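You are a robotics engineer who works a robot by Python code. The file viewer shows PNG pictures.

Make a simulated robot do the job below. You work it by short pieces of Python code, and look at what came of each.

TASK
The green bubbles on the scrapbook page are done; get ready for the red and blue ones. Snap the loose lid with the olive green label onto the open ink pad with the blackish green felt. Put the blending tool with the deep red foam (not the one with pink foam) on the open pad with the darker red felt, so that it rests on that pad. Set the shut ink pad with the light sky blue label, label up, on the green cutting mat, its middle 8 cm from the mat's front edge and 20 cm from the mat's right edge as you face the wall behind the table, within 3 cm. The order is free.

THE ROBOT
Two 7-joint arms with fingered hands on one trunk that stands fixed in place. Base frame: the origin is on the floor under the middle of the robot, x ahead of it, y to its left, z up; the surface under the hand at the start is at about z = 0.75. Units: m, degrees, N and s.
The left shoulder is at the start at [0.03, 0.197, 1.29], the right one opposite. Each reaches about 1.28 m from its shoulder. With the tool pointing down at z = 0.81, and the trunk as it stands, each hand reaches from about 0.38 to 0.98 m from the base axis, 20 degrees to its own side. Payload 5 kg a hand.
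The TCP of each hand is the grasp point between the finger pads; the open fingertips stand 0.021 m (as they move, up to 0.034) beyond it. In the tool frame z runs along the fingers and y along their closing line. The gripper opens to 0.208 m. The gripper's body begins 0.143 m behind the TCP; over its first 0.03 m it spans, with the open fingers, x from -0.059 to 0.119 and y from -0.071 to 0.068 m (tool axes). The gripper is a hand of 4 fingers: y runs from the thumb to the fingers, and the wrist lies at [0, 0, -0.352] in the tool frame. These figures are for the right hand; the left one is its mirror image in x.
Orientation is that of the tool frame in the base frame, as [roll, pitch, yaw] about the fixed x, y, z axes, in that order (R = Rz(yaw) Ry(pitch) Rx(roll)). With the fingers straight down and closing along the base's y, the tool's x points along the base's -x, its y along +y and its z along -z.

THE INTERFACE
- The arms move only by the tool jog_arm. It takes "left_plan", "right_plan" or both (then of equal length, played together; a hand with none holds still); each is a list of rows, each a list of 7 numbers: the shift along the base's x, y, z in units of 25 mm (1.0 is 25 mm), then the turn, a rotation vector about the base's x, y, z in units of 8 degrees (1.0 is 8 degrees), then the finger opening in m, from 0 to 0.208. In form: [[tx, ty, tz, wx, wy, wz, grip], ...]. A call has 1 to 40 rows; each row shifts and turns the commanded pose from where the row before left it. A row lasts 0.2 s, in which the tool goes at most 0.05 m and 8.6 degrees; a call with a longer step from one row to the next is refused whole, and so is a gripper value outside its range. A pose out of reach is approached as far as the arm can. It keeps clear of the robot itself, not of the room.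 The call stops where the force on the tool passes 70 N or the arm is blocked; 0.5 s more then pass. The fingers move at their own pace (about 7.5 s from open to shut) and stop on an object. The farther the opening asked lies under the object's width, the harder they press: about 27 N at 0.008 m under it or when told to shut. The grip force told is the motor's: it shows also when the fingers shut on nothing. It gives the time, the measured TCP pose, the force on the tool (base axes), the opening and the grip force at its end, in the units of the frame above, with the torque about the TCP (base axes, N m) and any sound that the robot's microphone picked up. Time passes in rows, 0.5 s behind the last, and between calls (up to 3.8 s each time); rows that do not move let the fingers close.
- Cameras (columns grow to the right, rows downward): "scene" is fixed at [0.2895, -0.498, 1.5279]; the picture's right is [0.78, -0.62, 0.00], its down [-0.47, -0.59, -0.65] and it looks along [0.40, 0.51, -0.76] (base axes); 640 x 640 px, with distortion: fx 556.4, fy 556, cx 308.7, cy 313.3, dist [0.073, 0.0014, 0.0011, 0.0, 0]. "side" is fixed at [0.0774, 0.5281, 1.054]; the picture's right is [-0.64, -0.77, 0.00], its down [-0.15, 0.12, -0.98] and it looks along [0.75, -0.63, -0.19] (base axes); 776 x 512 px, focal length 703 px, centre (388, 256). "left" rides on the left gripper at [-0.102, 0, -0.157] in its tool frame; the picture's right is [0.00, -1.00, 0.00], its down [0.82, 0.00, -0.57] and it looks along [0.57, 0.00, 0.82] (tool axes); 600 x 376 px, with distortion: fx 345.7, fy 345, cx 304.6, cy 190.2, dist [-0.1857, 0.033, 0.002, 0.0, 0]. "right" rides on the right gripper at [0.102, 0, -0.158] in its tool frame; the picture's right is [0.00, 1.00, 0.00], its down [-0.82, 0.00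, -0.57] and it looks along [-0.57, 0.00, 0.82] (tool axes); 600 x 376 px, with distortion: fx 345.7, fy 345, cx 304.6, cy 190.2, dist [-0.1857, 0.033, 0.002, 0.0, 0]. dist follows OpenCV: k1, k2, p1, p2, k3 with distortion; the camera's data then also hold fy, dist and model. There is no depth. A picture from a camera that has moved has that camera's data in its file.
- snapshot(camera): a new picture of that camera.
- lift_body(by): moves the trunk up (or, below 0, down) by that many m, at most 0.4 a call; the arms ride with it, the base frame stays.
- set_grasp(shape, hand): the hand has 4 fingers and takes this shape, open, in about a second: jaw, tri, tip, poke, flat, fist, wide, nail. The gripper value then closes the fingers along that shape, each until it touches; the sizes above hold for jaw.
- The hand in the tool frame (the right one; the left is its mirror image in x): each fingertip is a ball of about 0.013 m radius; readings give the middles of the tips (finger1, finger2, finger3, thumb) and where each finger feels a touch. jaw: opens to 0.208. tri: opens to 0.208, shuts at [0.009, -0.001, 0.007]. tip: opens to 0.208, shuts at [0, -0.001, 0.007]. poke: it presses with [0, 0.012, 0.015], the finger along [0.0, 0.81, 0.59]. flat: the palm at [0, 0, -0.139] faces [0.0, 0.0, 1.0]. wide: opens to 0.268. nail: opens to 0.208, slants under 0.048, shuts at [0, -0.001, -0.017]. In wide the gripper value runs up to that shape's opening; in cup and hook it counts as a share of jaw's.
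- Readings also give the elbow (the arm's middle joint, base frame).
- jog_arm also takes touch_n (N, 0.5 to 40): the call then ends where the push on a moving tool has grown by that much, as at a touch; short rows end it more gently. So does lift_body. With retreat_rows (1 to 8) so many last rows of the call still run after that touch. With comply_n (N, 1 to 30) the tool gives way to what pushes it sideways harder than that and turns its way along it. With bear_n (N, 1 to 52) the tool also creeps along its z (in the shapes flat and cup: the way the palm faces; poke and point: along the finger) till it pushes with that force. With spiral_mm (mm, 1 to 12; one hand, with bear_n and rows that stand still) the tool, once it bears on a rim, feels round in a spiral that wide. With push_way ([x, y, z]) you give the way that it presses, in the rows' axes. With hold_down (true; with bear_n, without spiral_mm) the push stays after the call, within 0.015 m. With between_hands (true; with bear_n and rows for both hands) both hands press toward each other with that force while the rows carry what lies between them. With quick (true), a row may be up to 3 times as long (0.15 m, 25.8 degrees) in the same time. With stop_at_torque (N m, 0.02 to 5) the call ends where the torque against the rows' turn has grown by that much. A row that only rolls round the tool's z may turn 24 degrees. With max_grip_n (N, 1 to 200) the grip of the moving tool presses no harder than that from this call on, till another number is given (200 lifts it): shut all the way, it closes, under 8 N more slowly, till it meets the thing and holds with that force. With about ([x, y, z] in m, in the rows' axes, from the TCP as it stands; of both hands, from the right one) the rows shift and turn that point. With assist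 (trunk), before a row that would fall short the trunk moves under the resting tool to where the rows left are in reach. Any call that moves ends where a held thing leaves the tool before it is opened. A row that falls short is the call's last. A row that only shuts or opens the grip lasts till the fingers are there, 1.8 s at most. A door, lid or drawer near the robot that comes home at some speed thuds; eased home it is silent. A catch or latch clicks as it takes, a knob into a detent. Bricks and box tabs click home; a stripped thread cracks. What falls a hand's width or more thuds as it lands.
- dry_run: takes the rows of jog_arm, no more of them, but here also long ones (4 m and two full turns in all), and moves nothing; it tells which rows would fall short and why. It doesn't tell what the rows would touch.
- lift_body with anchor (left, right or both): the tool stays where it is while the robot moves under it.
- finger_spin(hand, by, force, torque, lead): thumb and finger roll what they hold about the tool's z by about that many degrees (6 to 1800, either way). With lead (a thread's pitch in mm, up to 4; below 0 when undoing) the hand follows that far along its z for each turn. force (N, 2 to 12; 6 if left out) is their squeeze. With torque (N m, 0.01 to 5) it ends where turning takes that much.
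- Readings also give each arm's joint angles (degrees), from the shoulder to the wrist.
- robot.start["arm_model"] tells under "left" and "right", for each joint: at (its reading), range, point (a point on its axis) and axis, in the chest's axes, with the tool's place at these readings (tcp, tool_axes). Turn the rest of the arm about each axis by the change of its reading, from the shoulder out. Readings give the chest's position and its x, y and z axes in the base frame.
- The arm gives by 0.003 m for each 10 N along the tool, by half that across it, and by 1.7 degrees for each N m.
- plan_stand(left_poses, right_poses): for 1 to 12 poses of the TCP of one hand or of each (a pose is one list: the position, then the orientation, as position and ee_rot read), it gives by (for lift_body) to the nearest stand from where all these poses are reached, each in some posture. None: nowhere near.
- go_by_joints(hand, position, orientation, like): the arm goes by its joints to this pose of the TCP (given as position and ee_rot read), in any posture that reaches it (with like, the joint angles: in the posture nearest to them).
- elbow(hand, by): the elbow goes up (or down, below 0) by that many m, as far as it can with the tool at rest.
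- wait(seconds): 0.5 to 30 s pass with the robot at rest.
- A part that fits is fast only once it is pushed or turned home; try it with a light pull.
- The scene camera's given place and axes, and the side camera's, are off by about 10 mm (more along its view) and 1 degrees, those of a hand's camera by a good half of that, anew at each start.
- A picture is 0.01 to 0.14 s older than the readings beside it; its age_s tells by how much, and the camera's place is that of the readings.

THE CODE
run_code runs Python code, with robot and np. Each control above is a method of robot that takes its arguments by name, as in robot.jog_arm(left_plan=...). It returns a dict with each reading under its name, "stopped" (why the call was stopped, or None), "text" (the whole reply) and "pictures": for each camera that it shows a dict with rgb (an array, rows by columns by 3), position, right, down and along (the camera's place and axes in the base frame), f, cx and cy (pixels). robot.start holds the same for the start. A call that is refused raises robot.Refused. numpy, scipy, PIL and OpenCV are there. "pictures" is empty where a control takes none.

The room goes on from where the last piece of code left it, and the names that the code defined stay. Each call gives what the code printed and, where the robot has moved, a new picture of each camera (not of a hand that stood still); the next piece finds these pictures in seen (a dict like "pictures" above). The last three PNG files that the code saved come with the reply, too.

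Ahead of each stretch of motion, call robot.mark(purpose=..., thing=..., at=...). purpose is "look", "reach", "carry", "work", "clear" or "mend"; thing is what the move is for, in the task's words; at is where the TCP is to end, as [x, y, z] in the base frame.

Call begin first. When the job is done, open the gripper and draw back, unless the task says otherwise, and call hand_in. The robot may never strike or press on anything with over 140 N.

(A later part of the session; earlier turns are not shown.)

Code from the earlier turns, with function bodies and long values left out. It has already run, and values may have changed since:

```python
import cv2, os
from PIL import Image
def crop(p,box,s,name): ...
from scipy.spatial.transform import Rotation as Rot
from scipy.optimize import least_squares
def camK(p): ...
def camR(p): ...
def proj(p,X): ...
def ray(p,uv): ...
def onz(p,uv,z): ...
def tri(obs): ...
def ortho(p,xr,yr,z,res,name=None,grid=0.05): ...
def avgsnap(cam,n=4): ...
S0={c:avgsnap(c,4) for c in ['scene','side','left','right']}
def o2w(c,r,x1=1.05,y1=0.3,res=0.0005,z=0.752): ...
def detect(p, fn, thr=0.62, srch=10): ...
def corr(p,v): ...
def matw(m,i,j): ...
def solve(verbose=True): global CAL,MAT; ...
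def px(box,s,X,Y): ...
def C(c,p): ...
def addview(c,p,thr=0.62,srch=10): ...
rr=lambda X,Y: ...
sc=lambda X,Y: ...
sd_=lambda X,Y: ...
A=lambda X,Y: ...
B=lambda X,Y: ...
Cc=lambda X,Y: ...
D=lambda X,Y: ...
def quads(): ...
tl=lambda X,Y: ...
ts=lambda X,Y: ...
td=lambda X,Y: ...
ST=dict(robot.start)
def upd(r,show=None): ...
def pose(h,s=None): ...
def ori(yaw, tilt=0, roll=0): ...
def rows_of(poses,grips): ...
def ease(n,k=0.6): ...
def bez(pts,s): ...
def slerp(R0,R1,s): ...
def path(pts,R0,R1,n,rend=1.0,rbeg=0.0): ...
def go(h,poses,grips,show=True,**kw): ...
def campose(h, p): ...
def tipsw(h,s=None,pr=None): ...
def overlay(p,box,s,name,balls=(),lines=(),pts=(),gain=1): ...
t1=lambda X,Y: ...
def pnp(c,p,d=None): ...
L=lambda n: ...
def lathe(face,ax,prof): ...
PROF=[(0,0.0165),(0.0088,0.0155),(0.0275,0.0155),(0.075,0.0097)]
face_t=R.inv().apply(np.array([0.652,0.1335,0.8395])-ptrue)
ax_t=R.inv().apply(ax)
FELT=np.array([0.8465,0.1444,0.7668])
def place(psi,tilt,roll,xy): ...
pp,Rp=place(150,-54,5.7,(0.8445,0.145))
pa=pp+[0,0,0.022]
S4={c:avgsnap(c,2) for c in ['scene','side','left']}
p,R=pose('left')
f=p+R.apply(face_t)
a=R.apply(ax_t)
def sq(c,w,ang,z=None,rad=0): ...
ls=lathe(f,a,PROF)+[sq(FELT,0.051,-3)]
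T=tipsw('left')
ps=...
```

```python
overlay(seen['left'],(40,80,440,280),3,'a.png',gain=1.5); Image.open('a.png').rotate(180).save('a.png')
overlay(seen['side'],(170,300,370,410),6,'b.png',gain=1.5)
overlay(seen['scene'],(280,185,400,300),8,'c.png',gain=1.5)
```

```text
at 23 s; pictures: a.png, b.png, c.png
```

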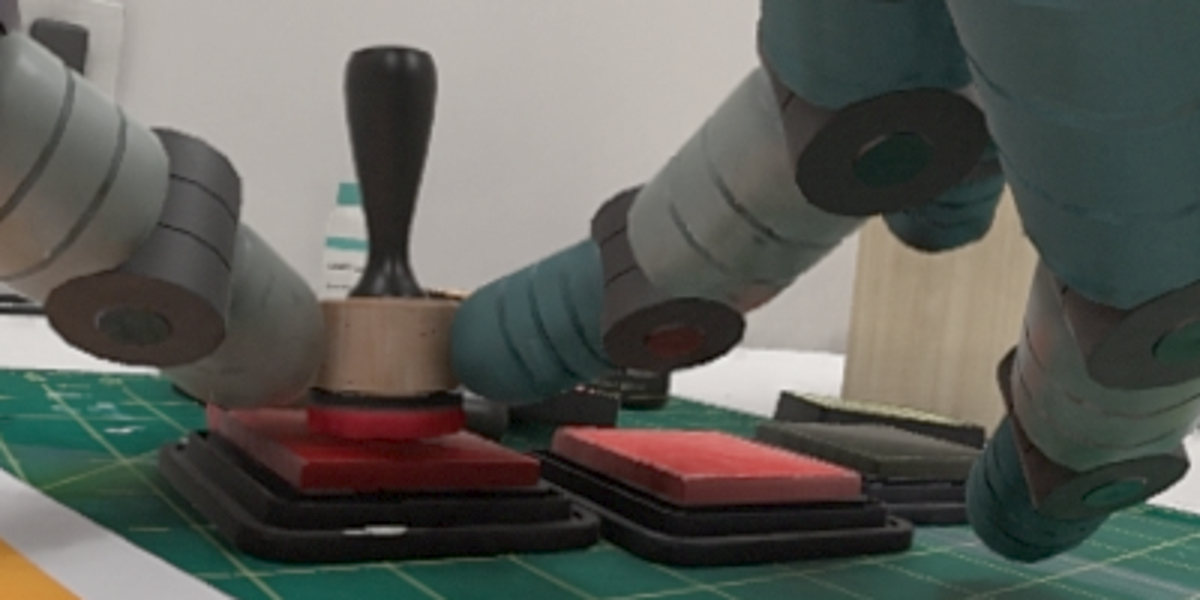

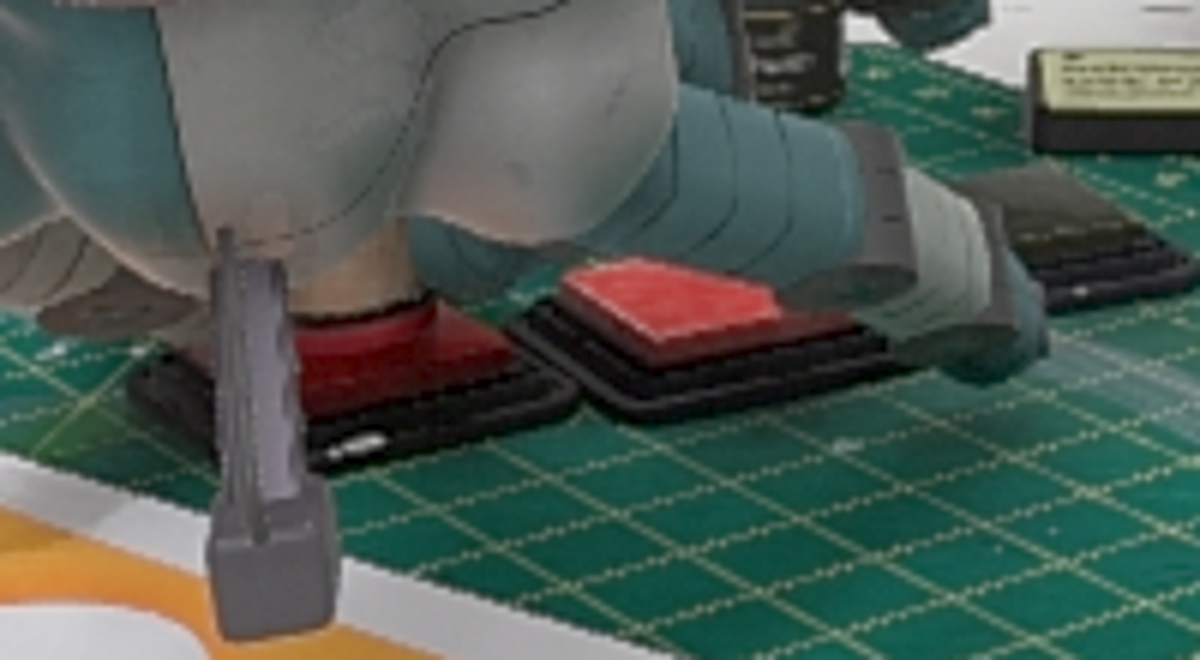

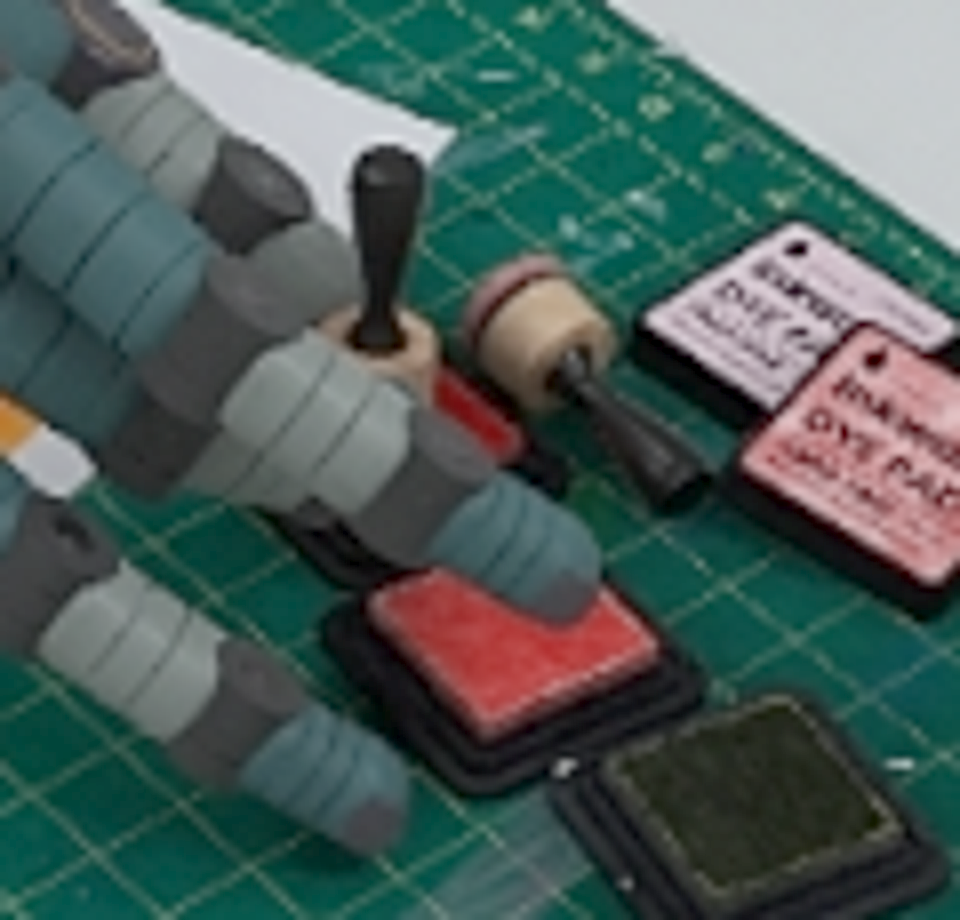

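```python
robot.mark(purpose='clear',thing='blending tool with the deep red foam',at=[0.70,0.42,1.0])
rw=[[0,0,0,0,0,0,g] for g in (0.028,0.032,0.036)]+[[0,0,0.04,0,0,0,g] for g in (0.041,0.046,0.052)]
r=upd(robot.jog_arm(left_plan=rw),'left')
```

```text
t 25.6 stopped None
  left_position [0.837, 0.1527, 0.7945]
  left_ee_rot [170.4, -53.7, -22.0]
  left_contact_force [-0.9, 0.1, 0.3]
  left_wrist_torque [-0.02, -0.02, 0.03]
  left_gripper_width 0.0513
  left_finger_force 0.1
  left_shape tip
  left_fingertips [[-0.0365, 0.164, -0.0199], [-0.0002, 0.0378, 0.0082], [0.0372, 0.1649, -0.0193], [-0.0003, -0.0414, 0.0058]]
  left_joint angles [-22.9, 86.5, -58.2, 102.5, -38.8, -73.6, -45.4]
  left_elbow [0.4847, 0.0551, 1.3472]
  left joints allow a turn about the tool's z of [150.0, -360.0]
  trunk travel left (down, up) [-0.142, 0.348]
  chest position [0.0061, -0.0014, 1.2882]
at 26 s; pictures: scene, left, side
```

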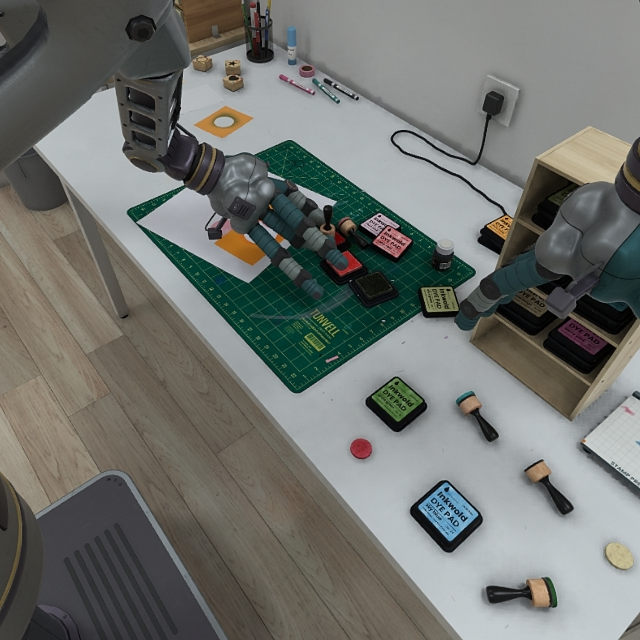

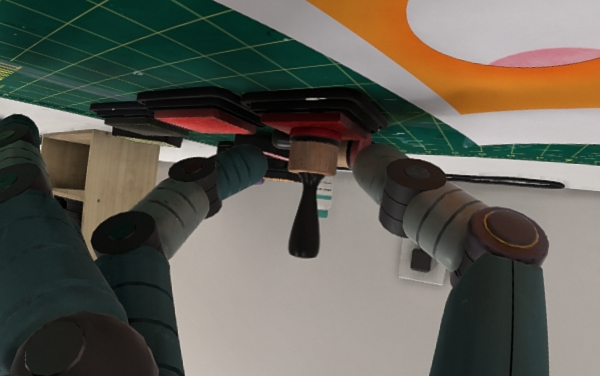

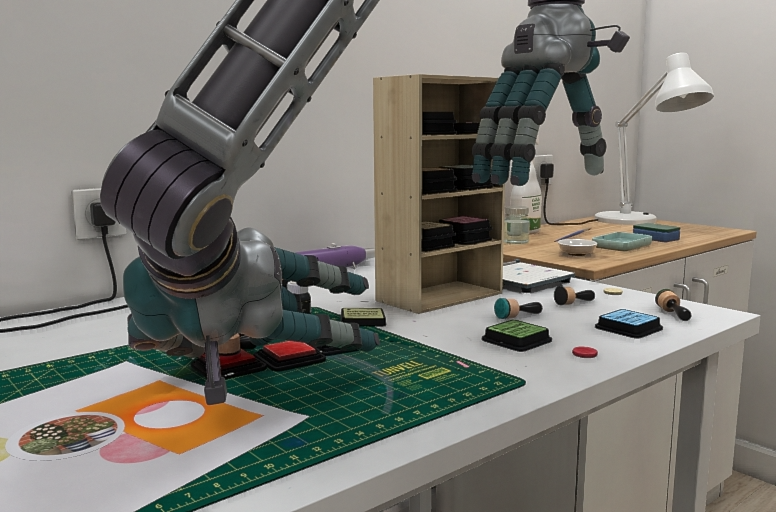

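```python
p,R=pose('left'); z=R.apply([0,0,1])
pe=np.array([0.70,0.47,1.0]); Re=ori(165,-25,0)
robot.mark(purpose='clear',thing='blending tool with the deep red foam',at=pe.tolist())
p1=p-0.05*z+[0,0,0.005]
ps=[(p+(p1-p)*s,R) for s in (0,0.15,0.38,0.66)]+[(bez([p1,p1-0.1*z,pe],s),slerp(R,Re,s)) for s in ease(14,0.3)]
rw=rows_of(ps,[0.056]*30); print(robot.dry_run(left_plan=rw)['text'])
r=go('left',ps,0.056)
```

```text
every row is in reach
left fingertips at the last pose, as now bent (base frame): [[0.617, 0.323, 1.003], [0.694, 0.433, 0.993], [0.682, 0.306, 1.034], [0.714, 0.509, 0.994]]
t 29.8 stopped None
  left_position [0.7026, 0.4707, 0.9991]
  left_ee_rot [179.7, -25.0, -15.1]
  left_contact_force [0.7, 0.8, 0.1]
  left_wrist_torque [-0.01, 0.03, 0.05]
  left_gripper_width 0.0552
  left_finger_force 0.0
  left_shape tip
  left_fingertips [[-0.0365, 0.164, -0.0199], [0.0005, 0.0404, 0.0077], [0.0372, 0.1649, -0.0193], [-0.0001, -0.0431, 0.0053]]
  left_joint angles [-24.6, 68.5, -89.9, 107.8, -86.7, -69.1, -17.1]
  left_elbow [0.4542, 0.1176, 1.5057]
  left joints allow a turn about the tool's z of [170.0, -180.0]
  trunk travel left (down, up) [-0.142, 0.348]
  chest position [0.0047, -0.0015, 1.2873]
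at 30 s; pictures: scene, left, side
```

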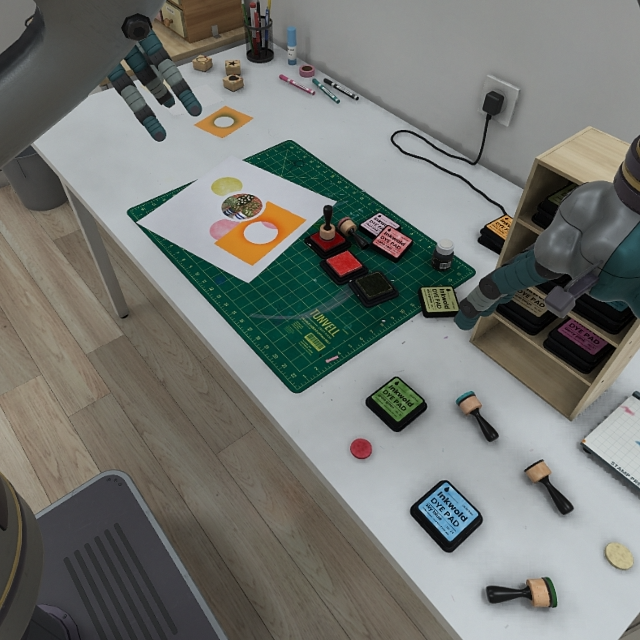

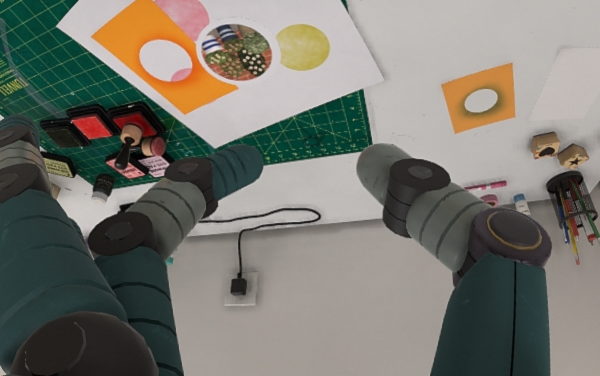

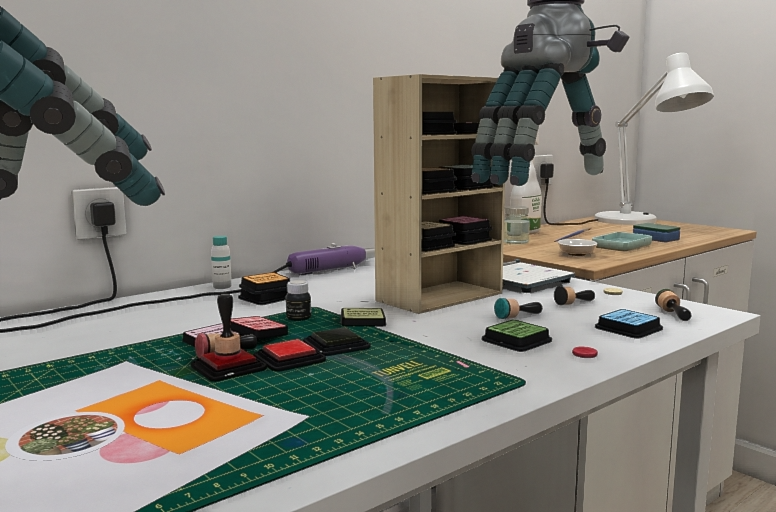

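```python
BLUE=np.array([0.6188,-0.3828,0.7672])
robot.mark(purpose='reach',thing='shut ink pad with the light sky blue label',at=[0.619,-0.382,0.772])
p,R=pose('right'); pa=np.array([0.6188,-0.3818,0.805])
ps=path([p,pa+[0.02,0,0.12],pa],R,ori(0),18)
print(robot.dry_run(right_plan=rows_of(ps+[(np.array([0.652,0.099,0.82]),ori(0)),(np.array([0.652,0.099,0.775]),ori(0))],[0.1]*40))['text'])
r=go('right',ps,0.098)
```

```text
every row is in reach
right fingertips at the last pose, as now bent (base frame): [[0.614, 0.215, 0.768], [0.651, 0.215, 0.768], [0.688, 0.215, 0.768], [0.651, -0.02, 0.771]]
t 34.6 stopped None
  right_position [0.6178, -0.3837, 0.8073]
  right_ee_rot [-180.0, -0.1, 180.0]
  right_contact_force [0.4, -0.4, 0.3]
  right_wrist_torque [-0.04, 0.02, 0.0]
  right_gripper_width 0.098
  right_finger_force 0.0
  right_shape jaw
  right_fingertips [[0.0373, 0.0623, 0.0078], [0.0001, 0.0613, 0.0078], [-0.037, 0.063, 0.0076], [-0.0003, -0.0644, 0.0061]]
  right_joint angles [15.4, 45.1, -6.5, 105.8, -33.7, 26.2, -79.7]
  right_elbow [0.385, -0.396, 1.543]
  right joints allow a turn about the tool's z of [330.0, -110.0]
  trunk travel left (down, up) [-0.142, 0.348]
  chest position [0.0042, -0.0014, 1.2873]
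at 35 s; pictures: scene, right, side
```

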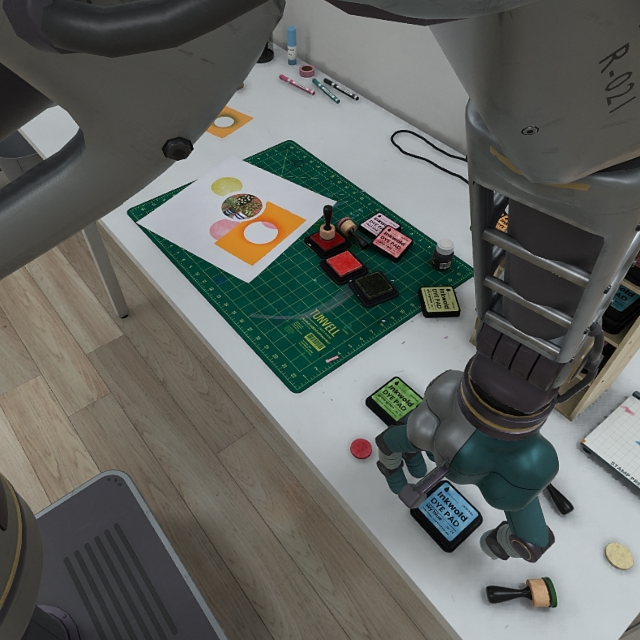

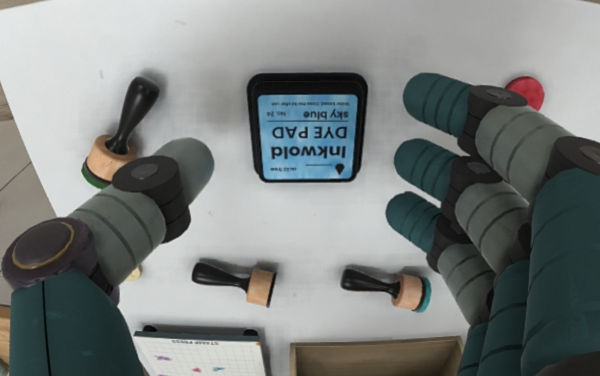

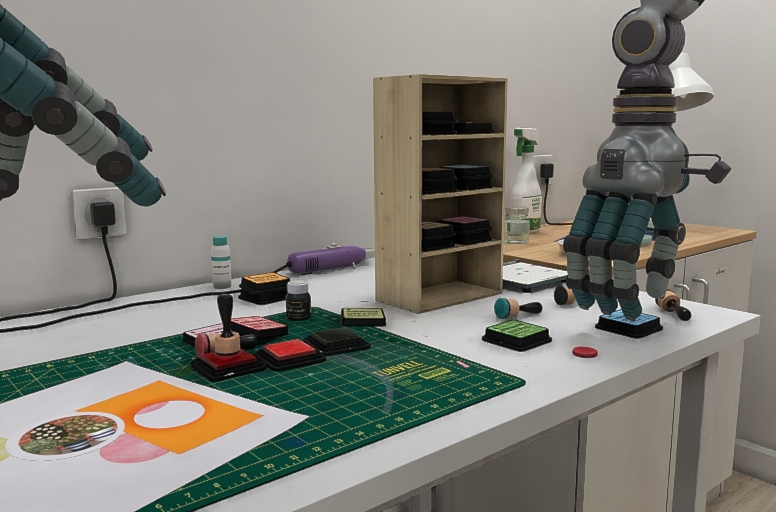

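```python
S5={c:avgsnap(c,2) for c in ['scene','side','right']}; ST5=dict(ST)
T=tipsw('right'); print(T); a,b=campose('right',S5['right']); print(a,b.as_euler('xyz',degrees=True))
ls=[sq(BLUE,0.0575,0.3),sq(BLUE,0.076,0.3,z=0.7495,rad=0.008)]
overlay(C('right',S5['right']),(130,50,480,260),3.4,'a.png',T,lines=ls,gain=1.4)
overlay(C('side',S5['side']),(550,220,710,350),7,'b.png',T,lines=ls,gain=1.4)
overlay(C('scene',S5['scene']),(365,430,560,575),6,'c.png',T,lines=ls,gain=1.4)
```

```text
[[ 0.5805 -0.3214  0.7996]
 [ 0.6177 -0.3224  0.7995]
 [ 0.6548 -0.3207  0.7996]
 [ 0.6181 -0.4481  0.8012]]
[ 0.6175 -0.3832  0.8048] [-179.9294   -0.1494  179.8894]
at 35 s; pictures: a.png, b.png, c.png
```

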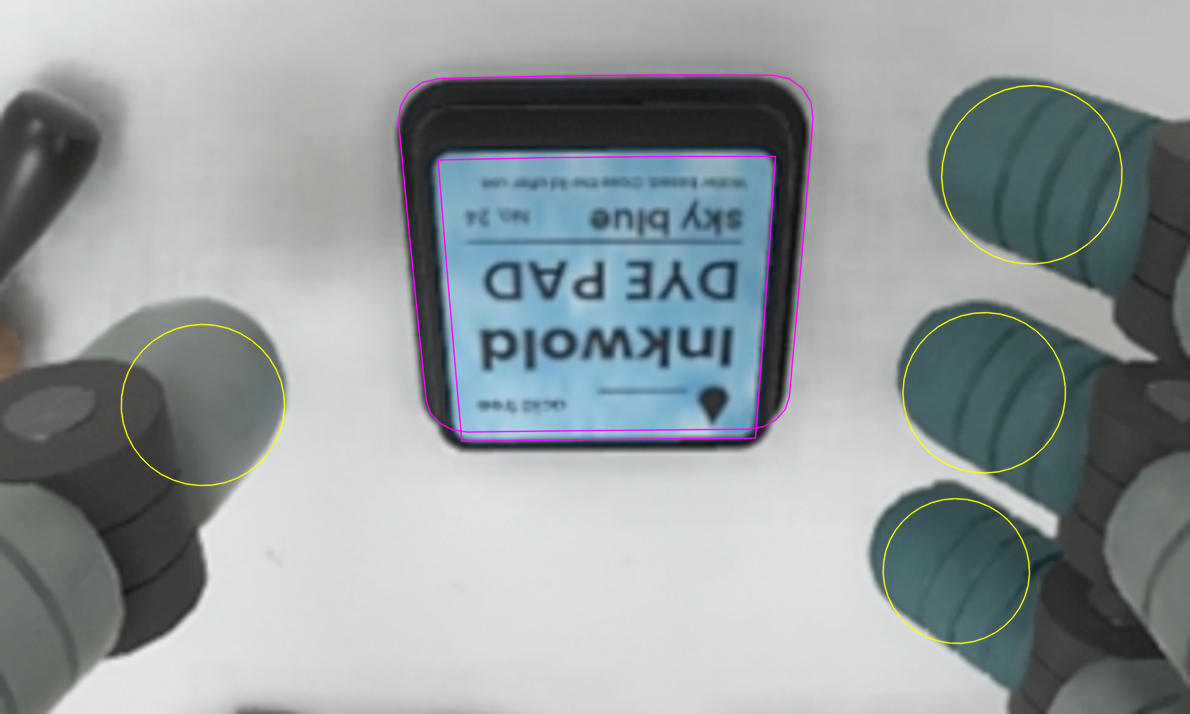

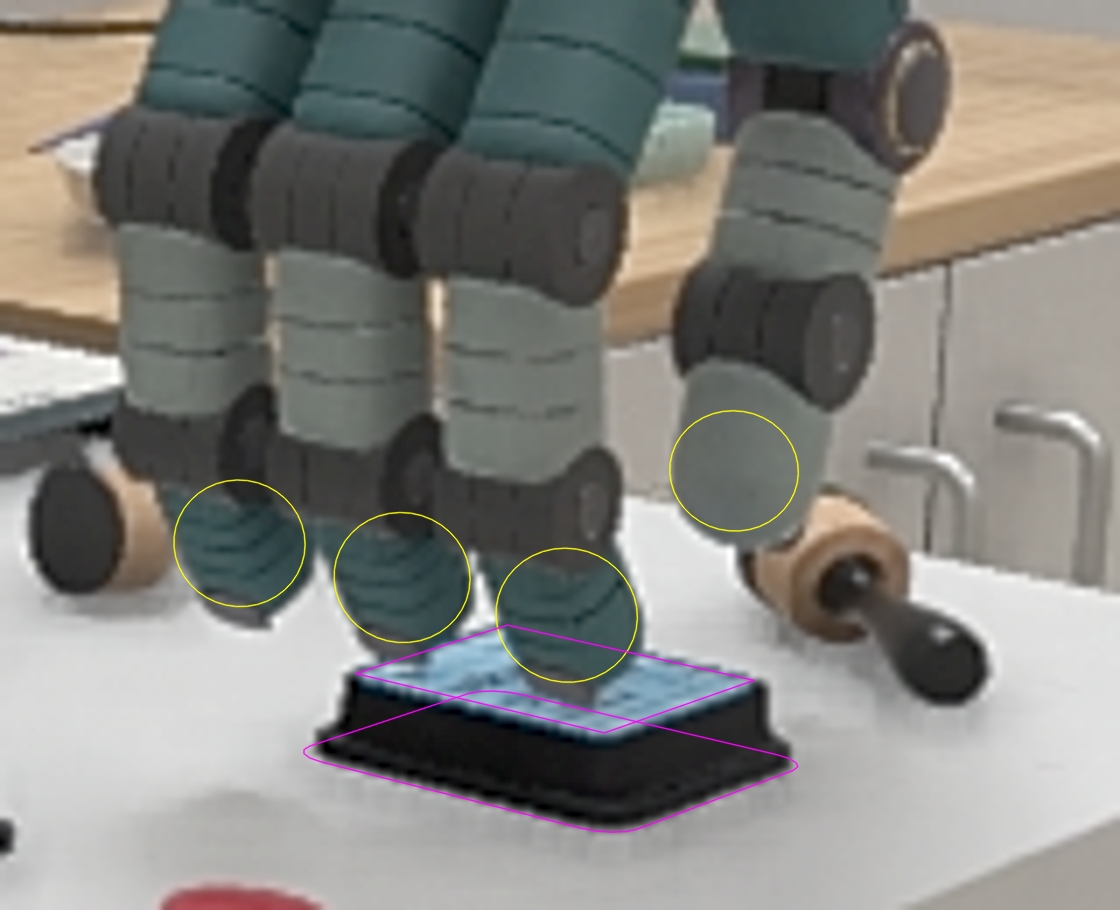

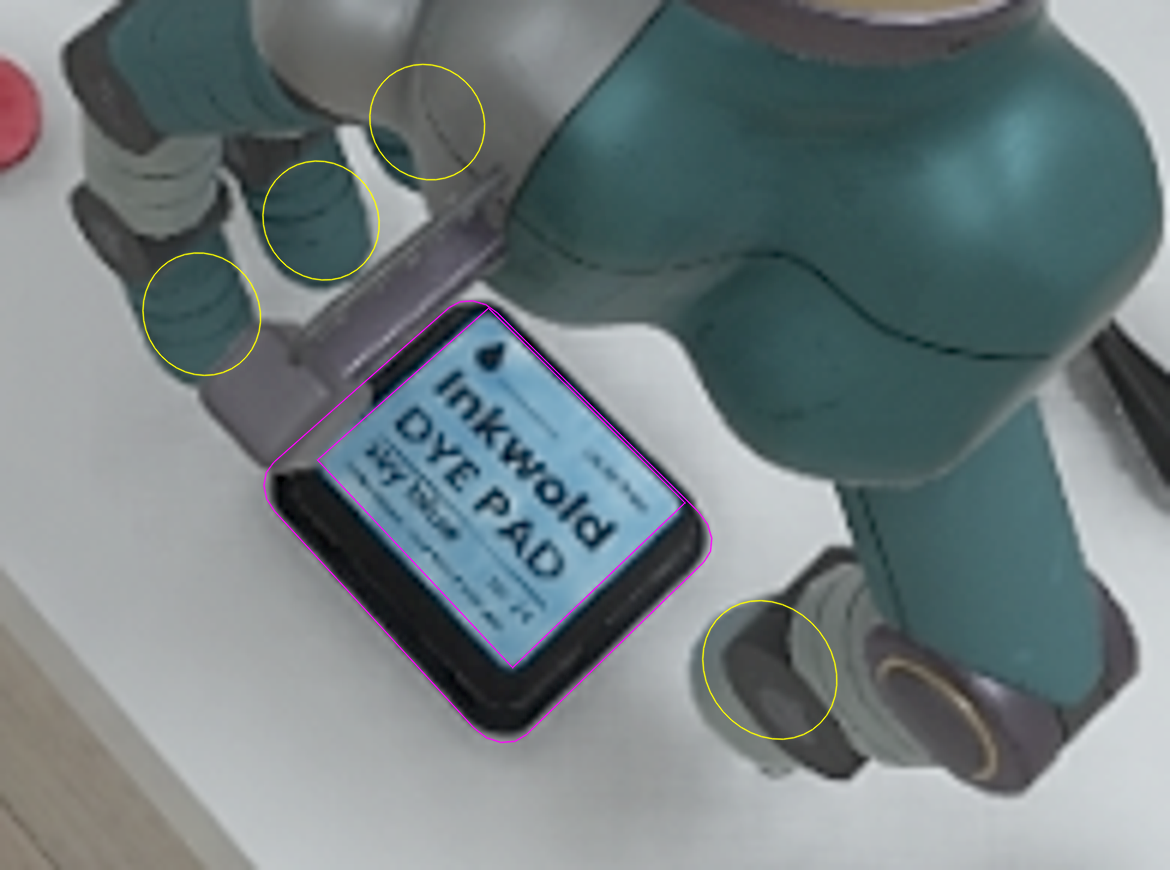

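```python
p,R=pose('right'); pg=p+[0.0015,0.0015,-0.032]
r=go('right',path([p,pg+[0,0,0.012],pg],R,R,7),0.088,touch_n=3)
if not r['stopped']:
    r=upd(robot.jog_arm(right_plan=[[0,0,0,0,0,0,0.056]]*3,max_grip_n=10),'right')
```

```text
t 36.5 stopped None
  right_position [0.621, -0.3799, 0.7748]
  right_ee_rot [179.9, -0.2, 180.0]
  right_contact_force [0.0, 0.7, 0.5]
  right_wrist_torque [0.02, -0.02, -0.02]
  right_gripper_width 0.0877
  right_finger_force 0.0
  right_shape jaw
  right_fingertips [[0.0365, 0.056, 0.0074], [-0.0001, 0.0575, 0.0075], [-0.0368, 0.0572, 0.0075], [0.0004, -0.0593, 0.0044]]
  right_joint angles [15.6, 48.5, -7.1, 104.1, -34.3, 24.3, -79.0]
  right_elbow [0.4018, -0.3958, 1.52]
  right joints allow a turn about the tool's z of [330.0, -120.0]
  trunk travel left (down, up) [-0.142, 0.348]
  chest position [0.0045, -0.0014, 1.2873]
t 37.9 stopped None
  right_position [0.6211, -0.38, 0.775]
  right_ee_rot [-180.0, -0.1, 180.0]
  right_contact_force [-0.2, -1.0, 0.8]
  right_mean force [0.01, -0.26, 0.16]
  right_wrist_torque [0.0, 0.0, 0.03]
  right_gripper_width 0.0626
  right_finger_force 9.9
  right_shape jaw
  right_fingertips [[0.0375, 0.0437, 0.0083], [0.0006, 0.0446, 0.0079], [-0.037, 0.0429, 0.008], [0.0001, -0.0459, 0.0055]]
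  right_touch [[0.0311, 0.0339, 0.0087], [-0.0004, 0.034, 0.0089], [-0.0303, 0.0343, 0.0088], [-0.0001, -0.0326, 0.0092]]
  right_joint angles [15.6, 48.5, -7.2, 104.2, -34.3, 24.2, -79.0]
  right_elbow [0.4018, -0.3958, 1.52]
  right joints allow a turn about the tool's z of [330.0, -120.0]
  trunk travel left (down, up) [-0.142, 0.348]
  chest position [0.0044, -0.0014, 1.2873]
at 38 s; pictures: scene, right, side
```

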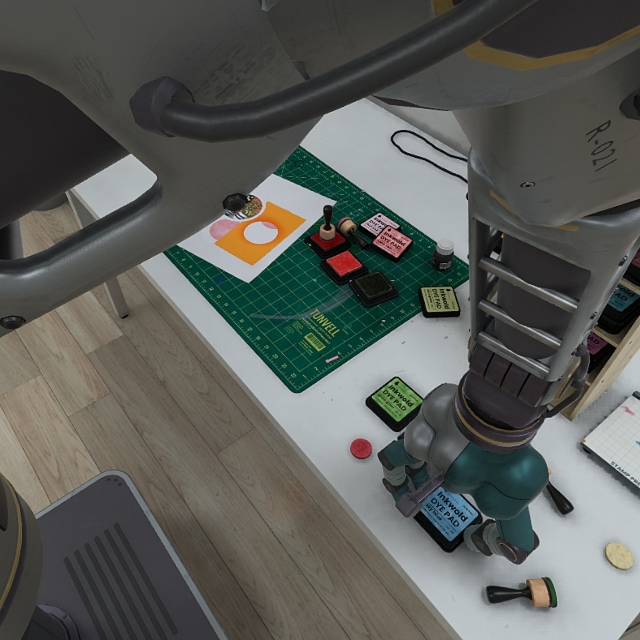

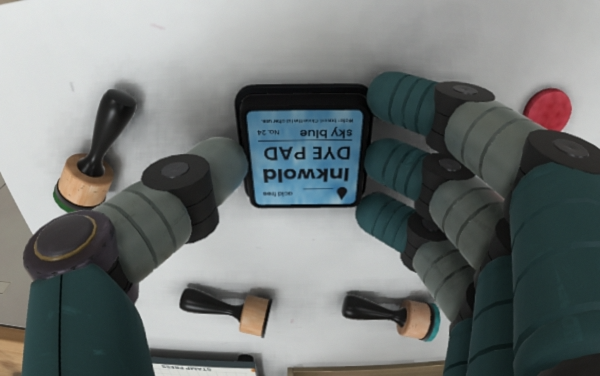

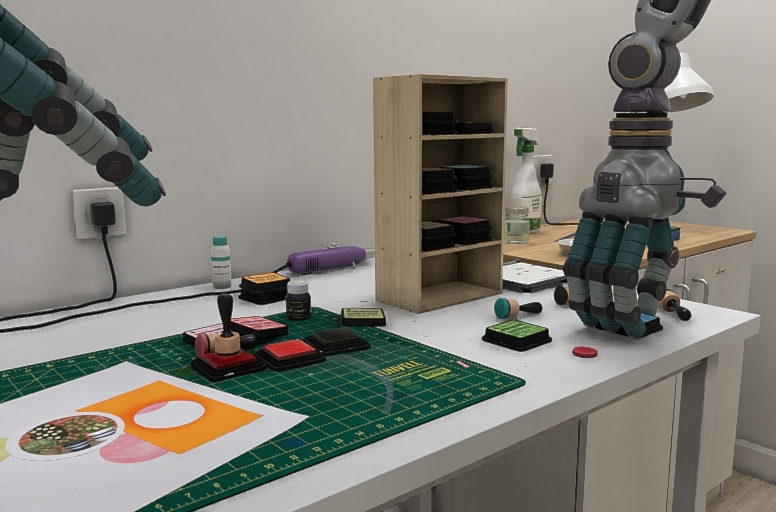

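```python
S6={c:avgsnap(c,2) for c in ['scene','side','right']}; ST6=dict(ST)
robot.mark(purpose='carry',thing='shut ink pad with the light sky blue label',at=[0.653,0.098,0.775])
p,R=pose('right'); pa=np.array([0.653,0.098,0.795])
ps=path([p,p+[0,0,0.09],(p+pa)/2+[0,0,0.07],pa+[0,0,0.07],pa],R,R,24)
r=go('right',ps,0.056)
```

```text
t 39.1 stopped stopped in row 5 (right hand): the held thing left the tool; the commanded pose is now the measured one
  right_position [0.622, -0.3568, 0.8132]
  right_ee_rot [-179.7, 0.0, 179.9]
  right_contact_force [0.4, 0.0, 1.1]
  right_wrist_torque [-0.08, -0.01, 0.02]
  right_gripper_width 0.0559
  right_finger_force 0.0
  right_shape jaw
  right_fingertips [[0.0363, 0.0403, 0.0082], [0.0, 0.0409, 0.0082], [-0.0372, 0.0415, 0.008], [-0.0003, -0.0416, 0.0053]]
  right_joint angles [12.7, 45.1, -7.0, 106.6, -34.0, 26.0, -76.9]
  right_elbow [0.3896, -0.3817, 1.549]
  right joints allow a turn about the tool's z of [330.0, -120.0]
  trunk travel left (down, up) [-0.142, 0.348]
  chest position [0.0058, 0.0001, 1.2876]
  stopped in row 5 (right hand) the held thing left the tool; the commanded pose is now the measured one
at 39 s; pictures: scene, right, side
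```

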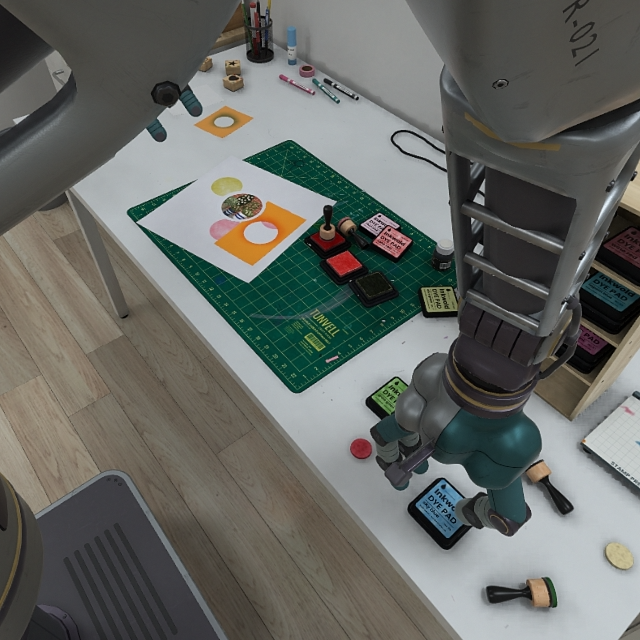

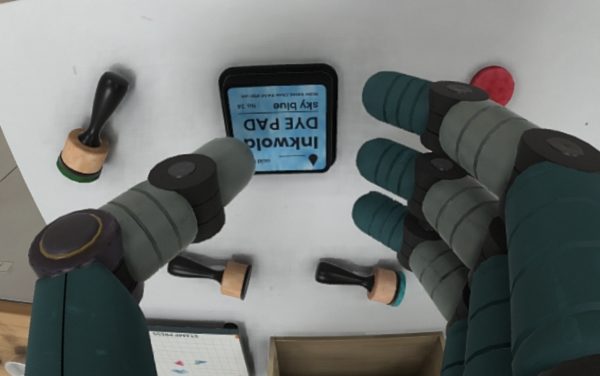

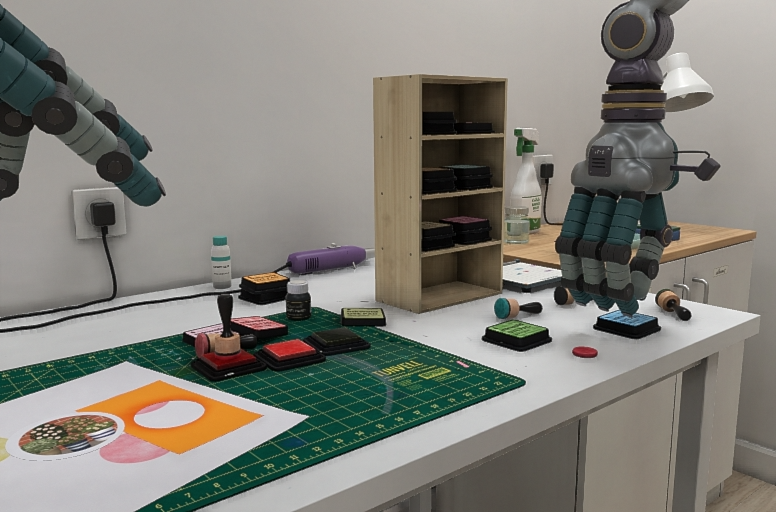

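```python
S7={c:avgsnap(c,2) for c in ['scene','side','right']}; ST7=dict(ST)
T=tipsw('right',ST6); print(T); a,b=campose('right',S6['right']); print(a,b.as_euler('xyz',degrees=True))
overlay(C('right',S6['right']),(170,60,440,250),4.4,'a.png',T,lines=ls,gain=1.8)
overlay(C('side',S6['side']),(570,280,680,350),10,'b.png',T,lines=ls,gain=1.6)
overlay(C('scene',S6['scene']),(375,460,520,570),8,'c.png',T,lines=ls,gain=1.6)
```

```text
[[ 0.5836 -0.3363  0.7668]
 [ 0.6205 -0.3354  0.7671]
 [ 0.6581 -0.3371  0.7669]
 [ 0.621  -0.4259  0.7695]]
[ 0.6201 -0.3799  0.7727] [-179.9217   -0.186   179.9324]
at 39 s; pictures: a.png, b.png, c.png
```

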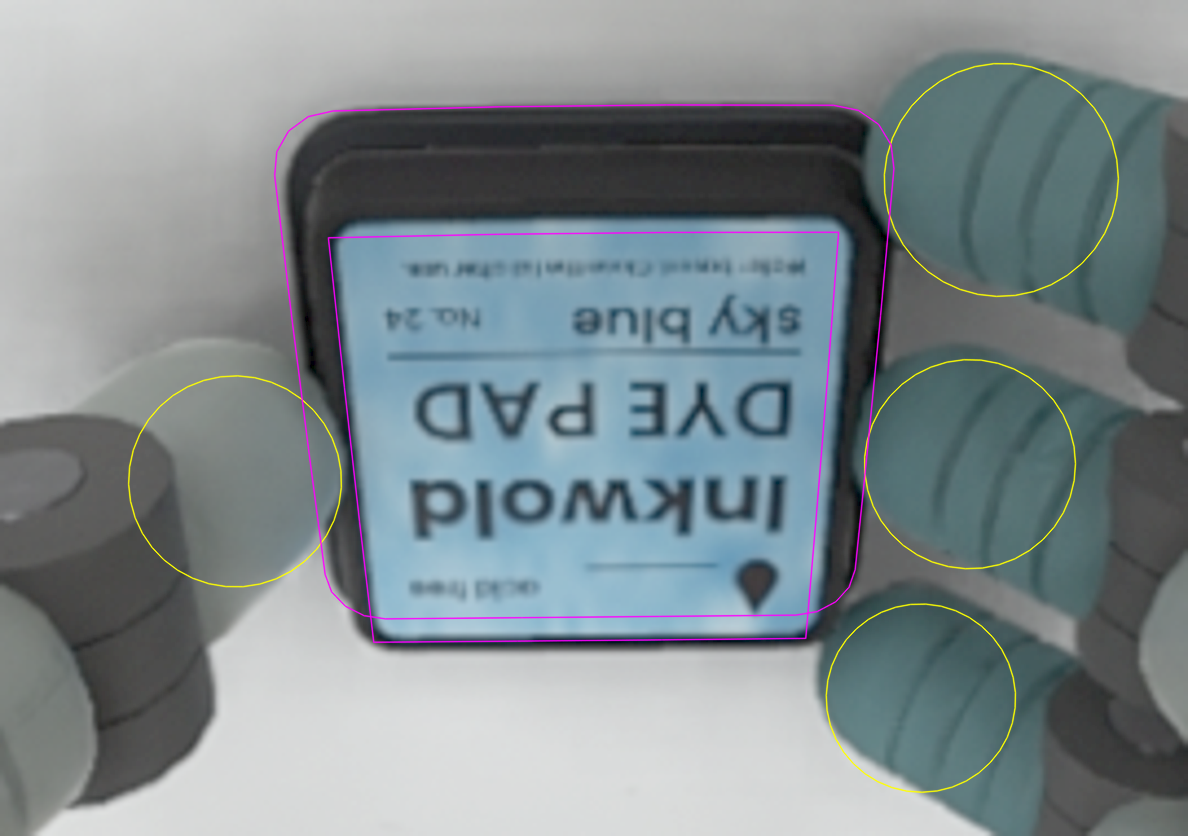

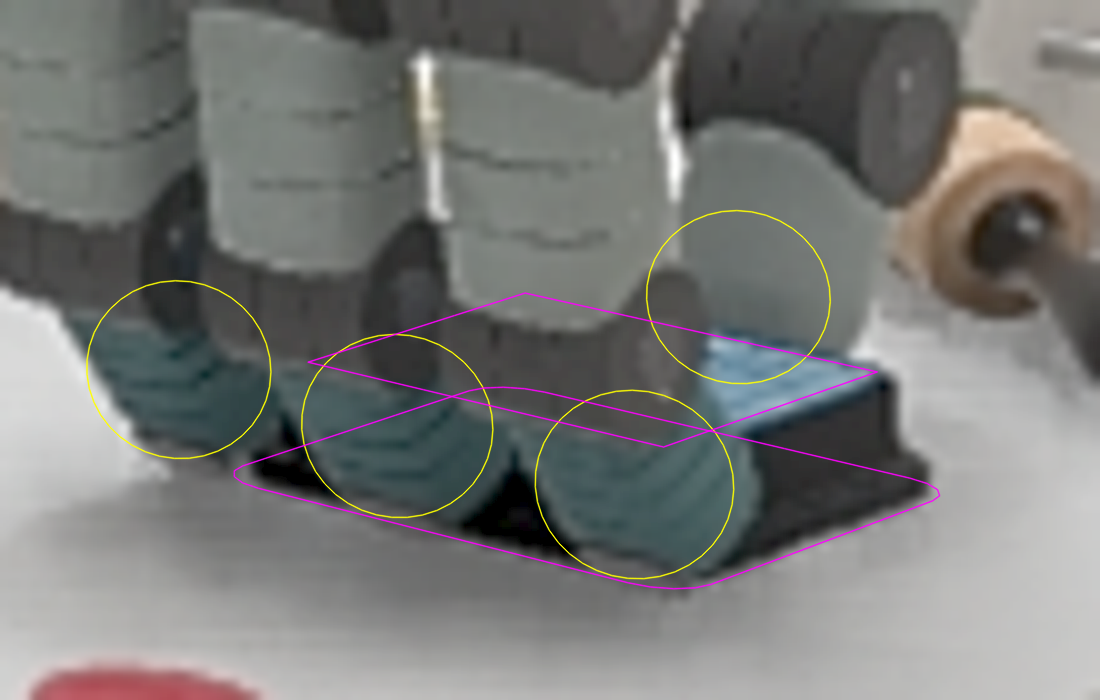

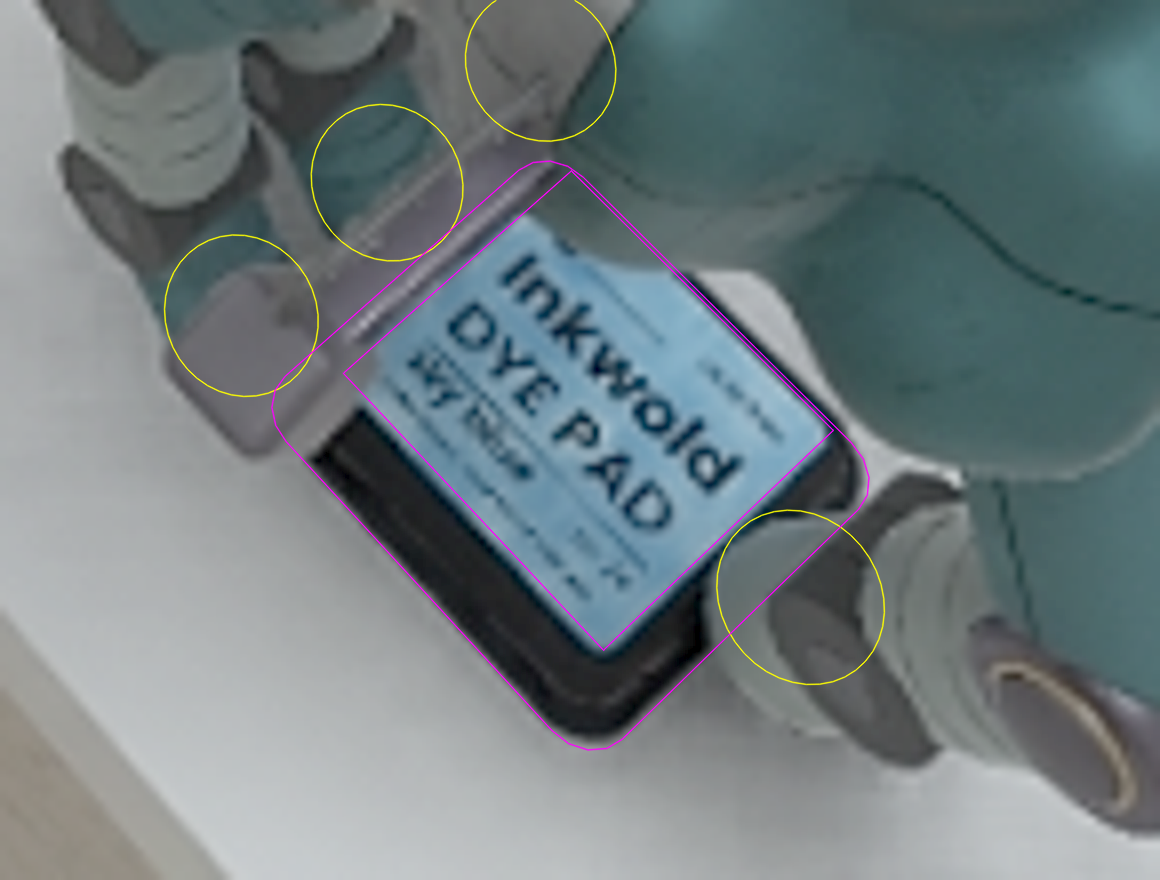

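```python
def edges_sq(p,c,w,Rm,chan,rng=3.0,frac=0.75,n=12,sign=1,minstep=15):
    # find label/felt edges near the projected square. returns list of (side k, uv)
    im=chan(p['rgb'].astype(np.float32)).astype(np.float32); out=[]
    for k in range(4):
        Rk=Rot.from_euler('z',90*k,degrees=True)
        for t in np.linspace(-frac,frac,n):
            X=c+Rm.apply(Rk.apply([w/2,t*w/2,0])); u=proj(p,X)[0]
            tg=proj(p,X+Rm.apply(Rk.apply([0,0.001,0])))[0]-u; tg/=np.linalg.norm(tg); nr=np.array([tg[1],-tg[0]])
            if nr@(proj(p,X+Rm.apply(Rk.apply([0.001,0,0])))[0]-u)<0: nr=-nr
            s=np.arange(-rng,rng+0.01,0.1); q=(u+s[:,None]*nr).astype(np.float32)
            v=cv2.remap(im,q[None,:,0],q[None,:,1],cv2.INTER_CUBIC)[0]
            g=-sign*(v[10:]-v[:-10]); i=g.argmax()
            if g[i]<minstep or i in(0,len(g)-1): continue
            out.append((k,u+s[i+5]*nr))
    return out
def fit_sq(cams,c,w,yaw,chan,free=(1,1,1,1,0,0,0),tilt=(0,0),rng=(6,3,2),**kw):
    x=np.r_[c,np.radians(yaw),np.radians(tilt),w]; fr=np.array(free,bool)
    RM=lambda x:Rot.from_euler('zxy',x[3:6])
    for rg in rng:
        E=[(p,edges_sq(p,x[:3],x[6],RM(x),chan,rng=rg,**kw)) for p in cams]
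        def res(y):
            z=x.copy(); z[fr]=y; r=[]; Rm=RM(z)
            for p,e in E:
                if not e: continue
                V=ray(p,[u for k,u in e]); ks=np.array([k for k,u in e]); N=[]
                for k in range(4):
                    Rk=Rm*Rot.from_euler('z',90*k,degrees=True); n=np.cross(z[:3]+Rk.apply([z[6]/2,0,0])-p['position'],Rk.apply([0,1,0])); N.append(n/np.linalg.norm(n))
                r.append((V*np.array(N)[ks]).sum(1)*p['f'])
            return np.concatenate(r)
        s=least_squares(res,x[fr],x_scale=0.01,loss='cauchy',f_scale=0.3); x[fr]=s.x
    print('centre',x[:3],'yaw,tx,ty',np.degrees(x[3:6]).round(2),'w',x[6].round(4),'n',[len(e) for p,e in E],'med',np.median(np.abs(s.fun)).round(2))
    return x
lum=lambda a:a.mean(2)
sC,dC=C('scene',S0['scene']),C('side',S0['side'])
x=fit_sq([sC,dC],BLUE,0.058,0.3,lum,free=(1,1,1,1,0,0,1),rng=(2,1.5,1.5))
x=fit_sq([C('scene',S5['scene']),C('side',S5['side'])],[0.9014,-0.1095,0.7631],0.058,-36,lum,free=(1,1,1,1,1,1,1),rng=(2,1.5,1.5))
for S,s in((S5,ST5),(S6,ST6),(S7,ST7)):
    x=fit_sq([C('right',S['right'])],BLUE+[0,0.002,0],0.0585,0.3,lum,rng=(8,3,2)); a,b=campose('right',S['right']); print('  in tool',b.inv().apply(x[:3]-a),a)
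x=fit_sq([C('scene',S7['scene']),C('side',S7['side'])],BLUE+[0,0.006,0],0.0585,0.3,lum,rng=(3,1.5,1.5))
```

```text
centre [ 0.6183 -0.3829  0.7664] yaw,tx,ty [0.1 0.  0. ] w 0.0583 n [48, 47] med 0.07
centre [ 0.9019 -0.1091  0.7627] yaw,tx,ty [-34.48   3.08   0.6 ] w 0.0585 n [48, 48] med 0.1
centre [ 0.6187 -0.3835  0.7662] yaw,tx,ty [-0.04  0.    0.  ] w 0.0585 n [48] med 0.09
  in tool [-0.0014 -0.0003  0.0386] [ 0.6175 -0.3832  0.8048]
centre [ 0.6184 -0.3818  0.7658] yaw,tx,ty [0.07 0.   0.  ] w 0.0585 n [48] med 0.09
  in tool [ 0.0016 -0.0018  0.007 ] [ 0.6201 -0.3799  0.7727]
centre [ 0.6182 -0.3829  0.7683] yaw,tx,ty [1.24 0.   0.  ] w 0.0585 n [25] med 0.1
  in tool [ 0.0024 -0.0255  0.0431] [ 0.6206 -0.3573  0.8113]
centre [ 0.6183 -0.378   0.7663] yaw,tx,ty [1.27 0.   0.  ] w 0.0585 n [39, 42] med 0.09
at 39 s; pictures: none, as the robot has not moved
```

```python
robot.mark(purpose='mend',thing='shut ink pad with the light sky blue label',at=[0.619,-0.377,0.773])
p,R=pose('right'); R1=ori(1.2); pg=np.array([0.6200,-0.3768,0.776])
ps=path([p,pg+[0,0,0.038],pg+[0,0,0.02],pg],R,R1,10,rend=0.6)+[(pg-[0,0,0.001*k],R1) for k in range(1,7)]
r=go('right',ps,0.088,touch_n=2.5)
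```

```text
t 42.4 stopped stopped in row 13 (right hand): the force on the tool changed by as much as was asked; the commanded pose now lies on the row's line, as far along as the tool got
  right_position [0.6192, -0.3778, 0.774]
  right_ee_rot [179.6, 0.1, -179.0]
  right_contact_force [0.6, 0.1, 0.9]
  right_wrist_torque [0.01, 0.02, 0.01]
  right_gripper_width 0.0877
  right_finger_force 0.1
  right_shape jaw
  right_fingertips [[0.0369, 0.056, 0.009], [0.0, 0.0558, 0.008], [-0.0372, 0.0567, 0.0091], [0.0, -0.0593, 0.0048]]
  right_joint angles [16.2, 48.6, -6.6, 104.4, -34.9, 23.9, -79.6]
  right_elbow [0.4012, -0.3965, 1.5195]
  right joints allow a turn about the tool's z of [330.0, -110.0]
  trunk travel left (down, up) [-0.142, 0.348]
  chest position [0.0058, -0.0008, 1.2877]
  stopped in row 13 (right hand) the force on the tool changed by as much as was asked; the commanded pose now lies on the row's line, as far along as the tool got
at 42 s; pictures: scene, right, side
```

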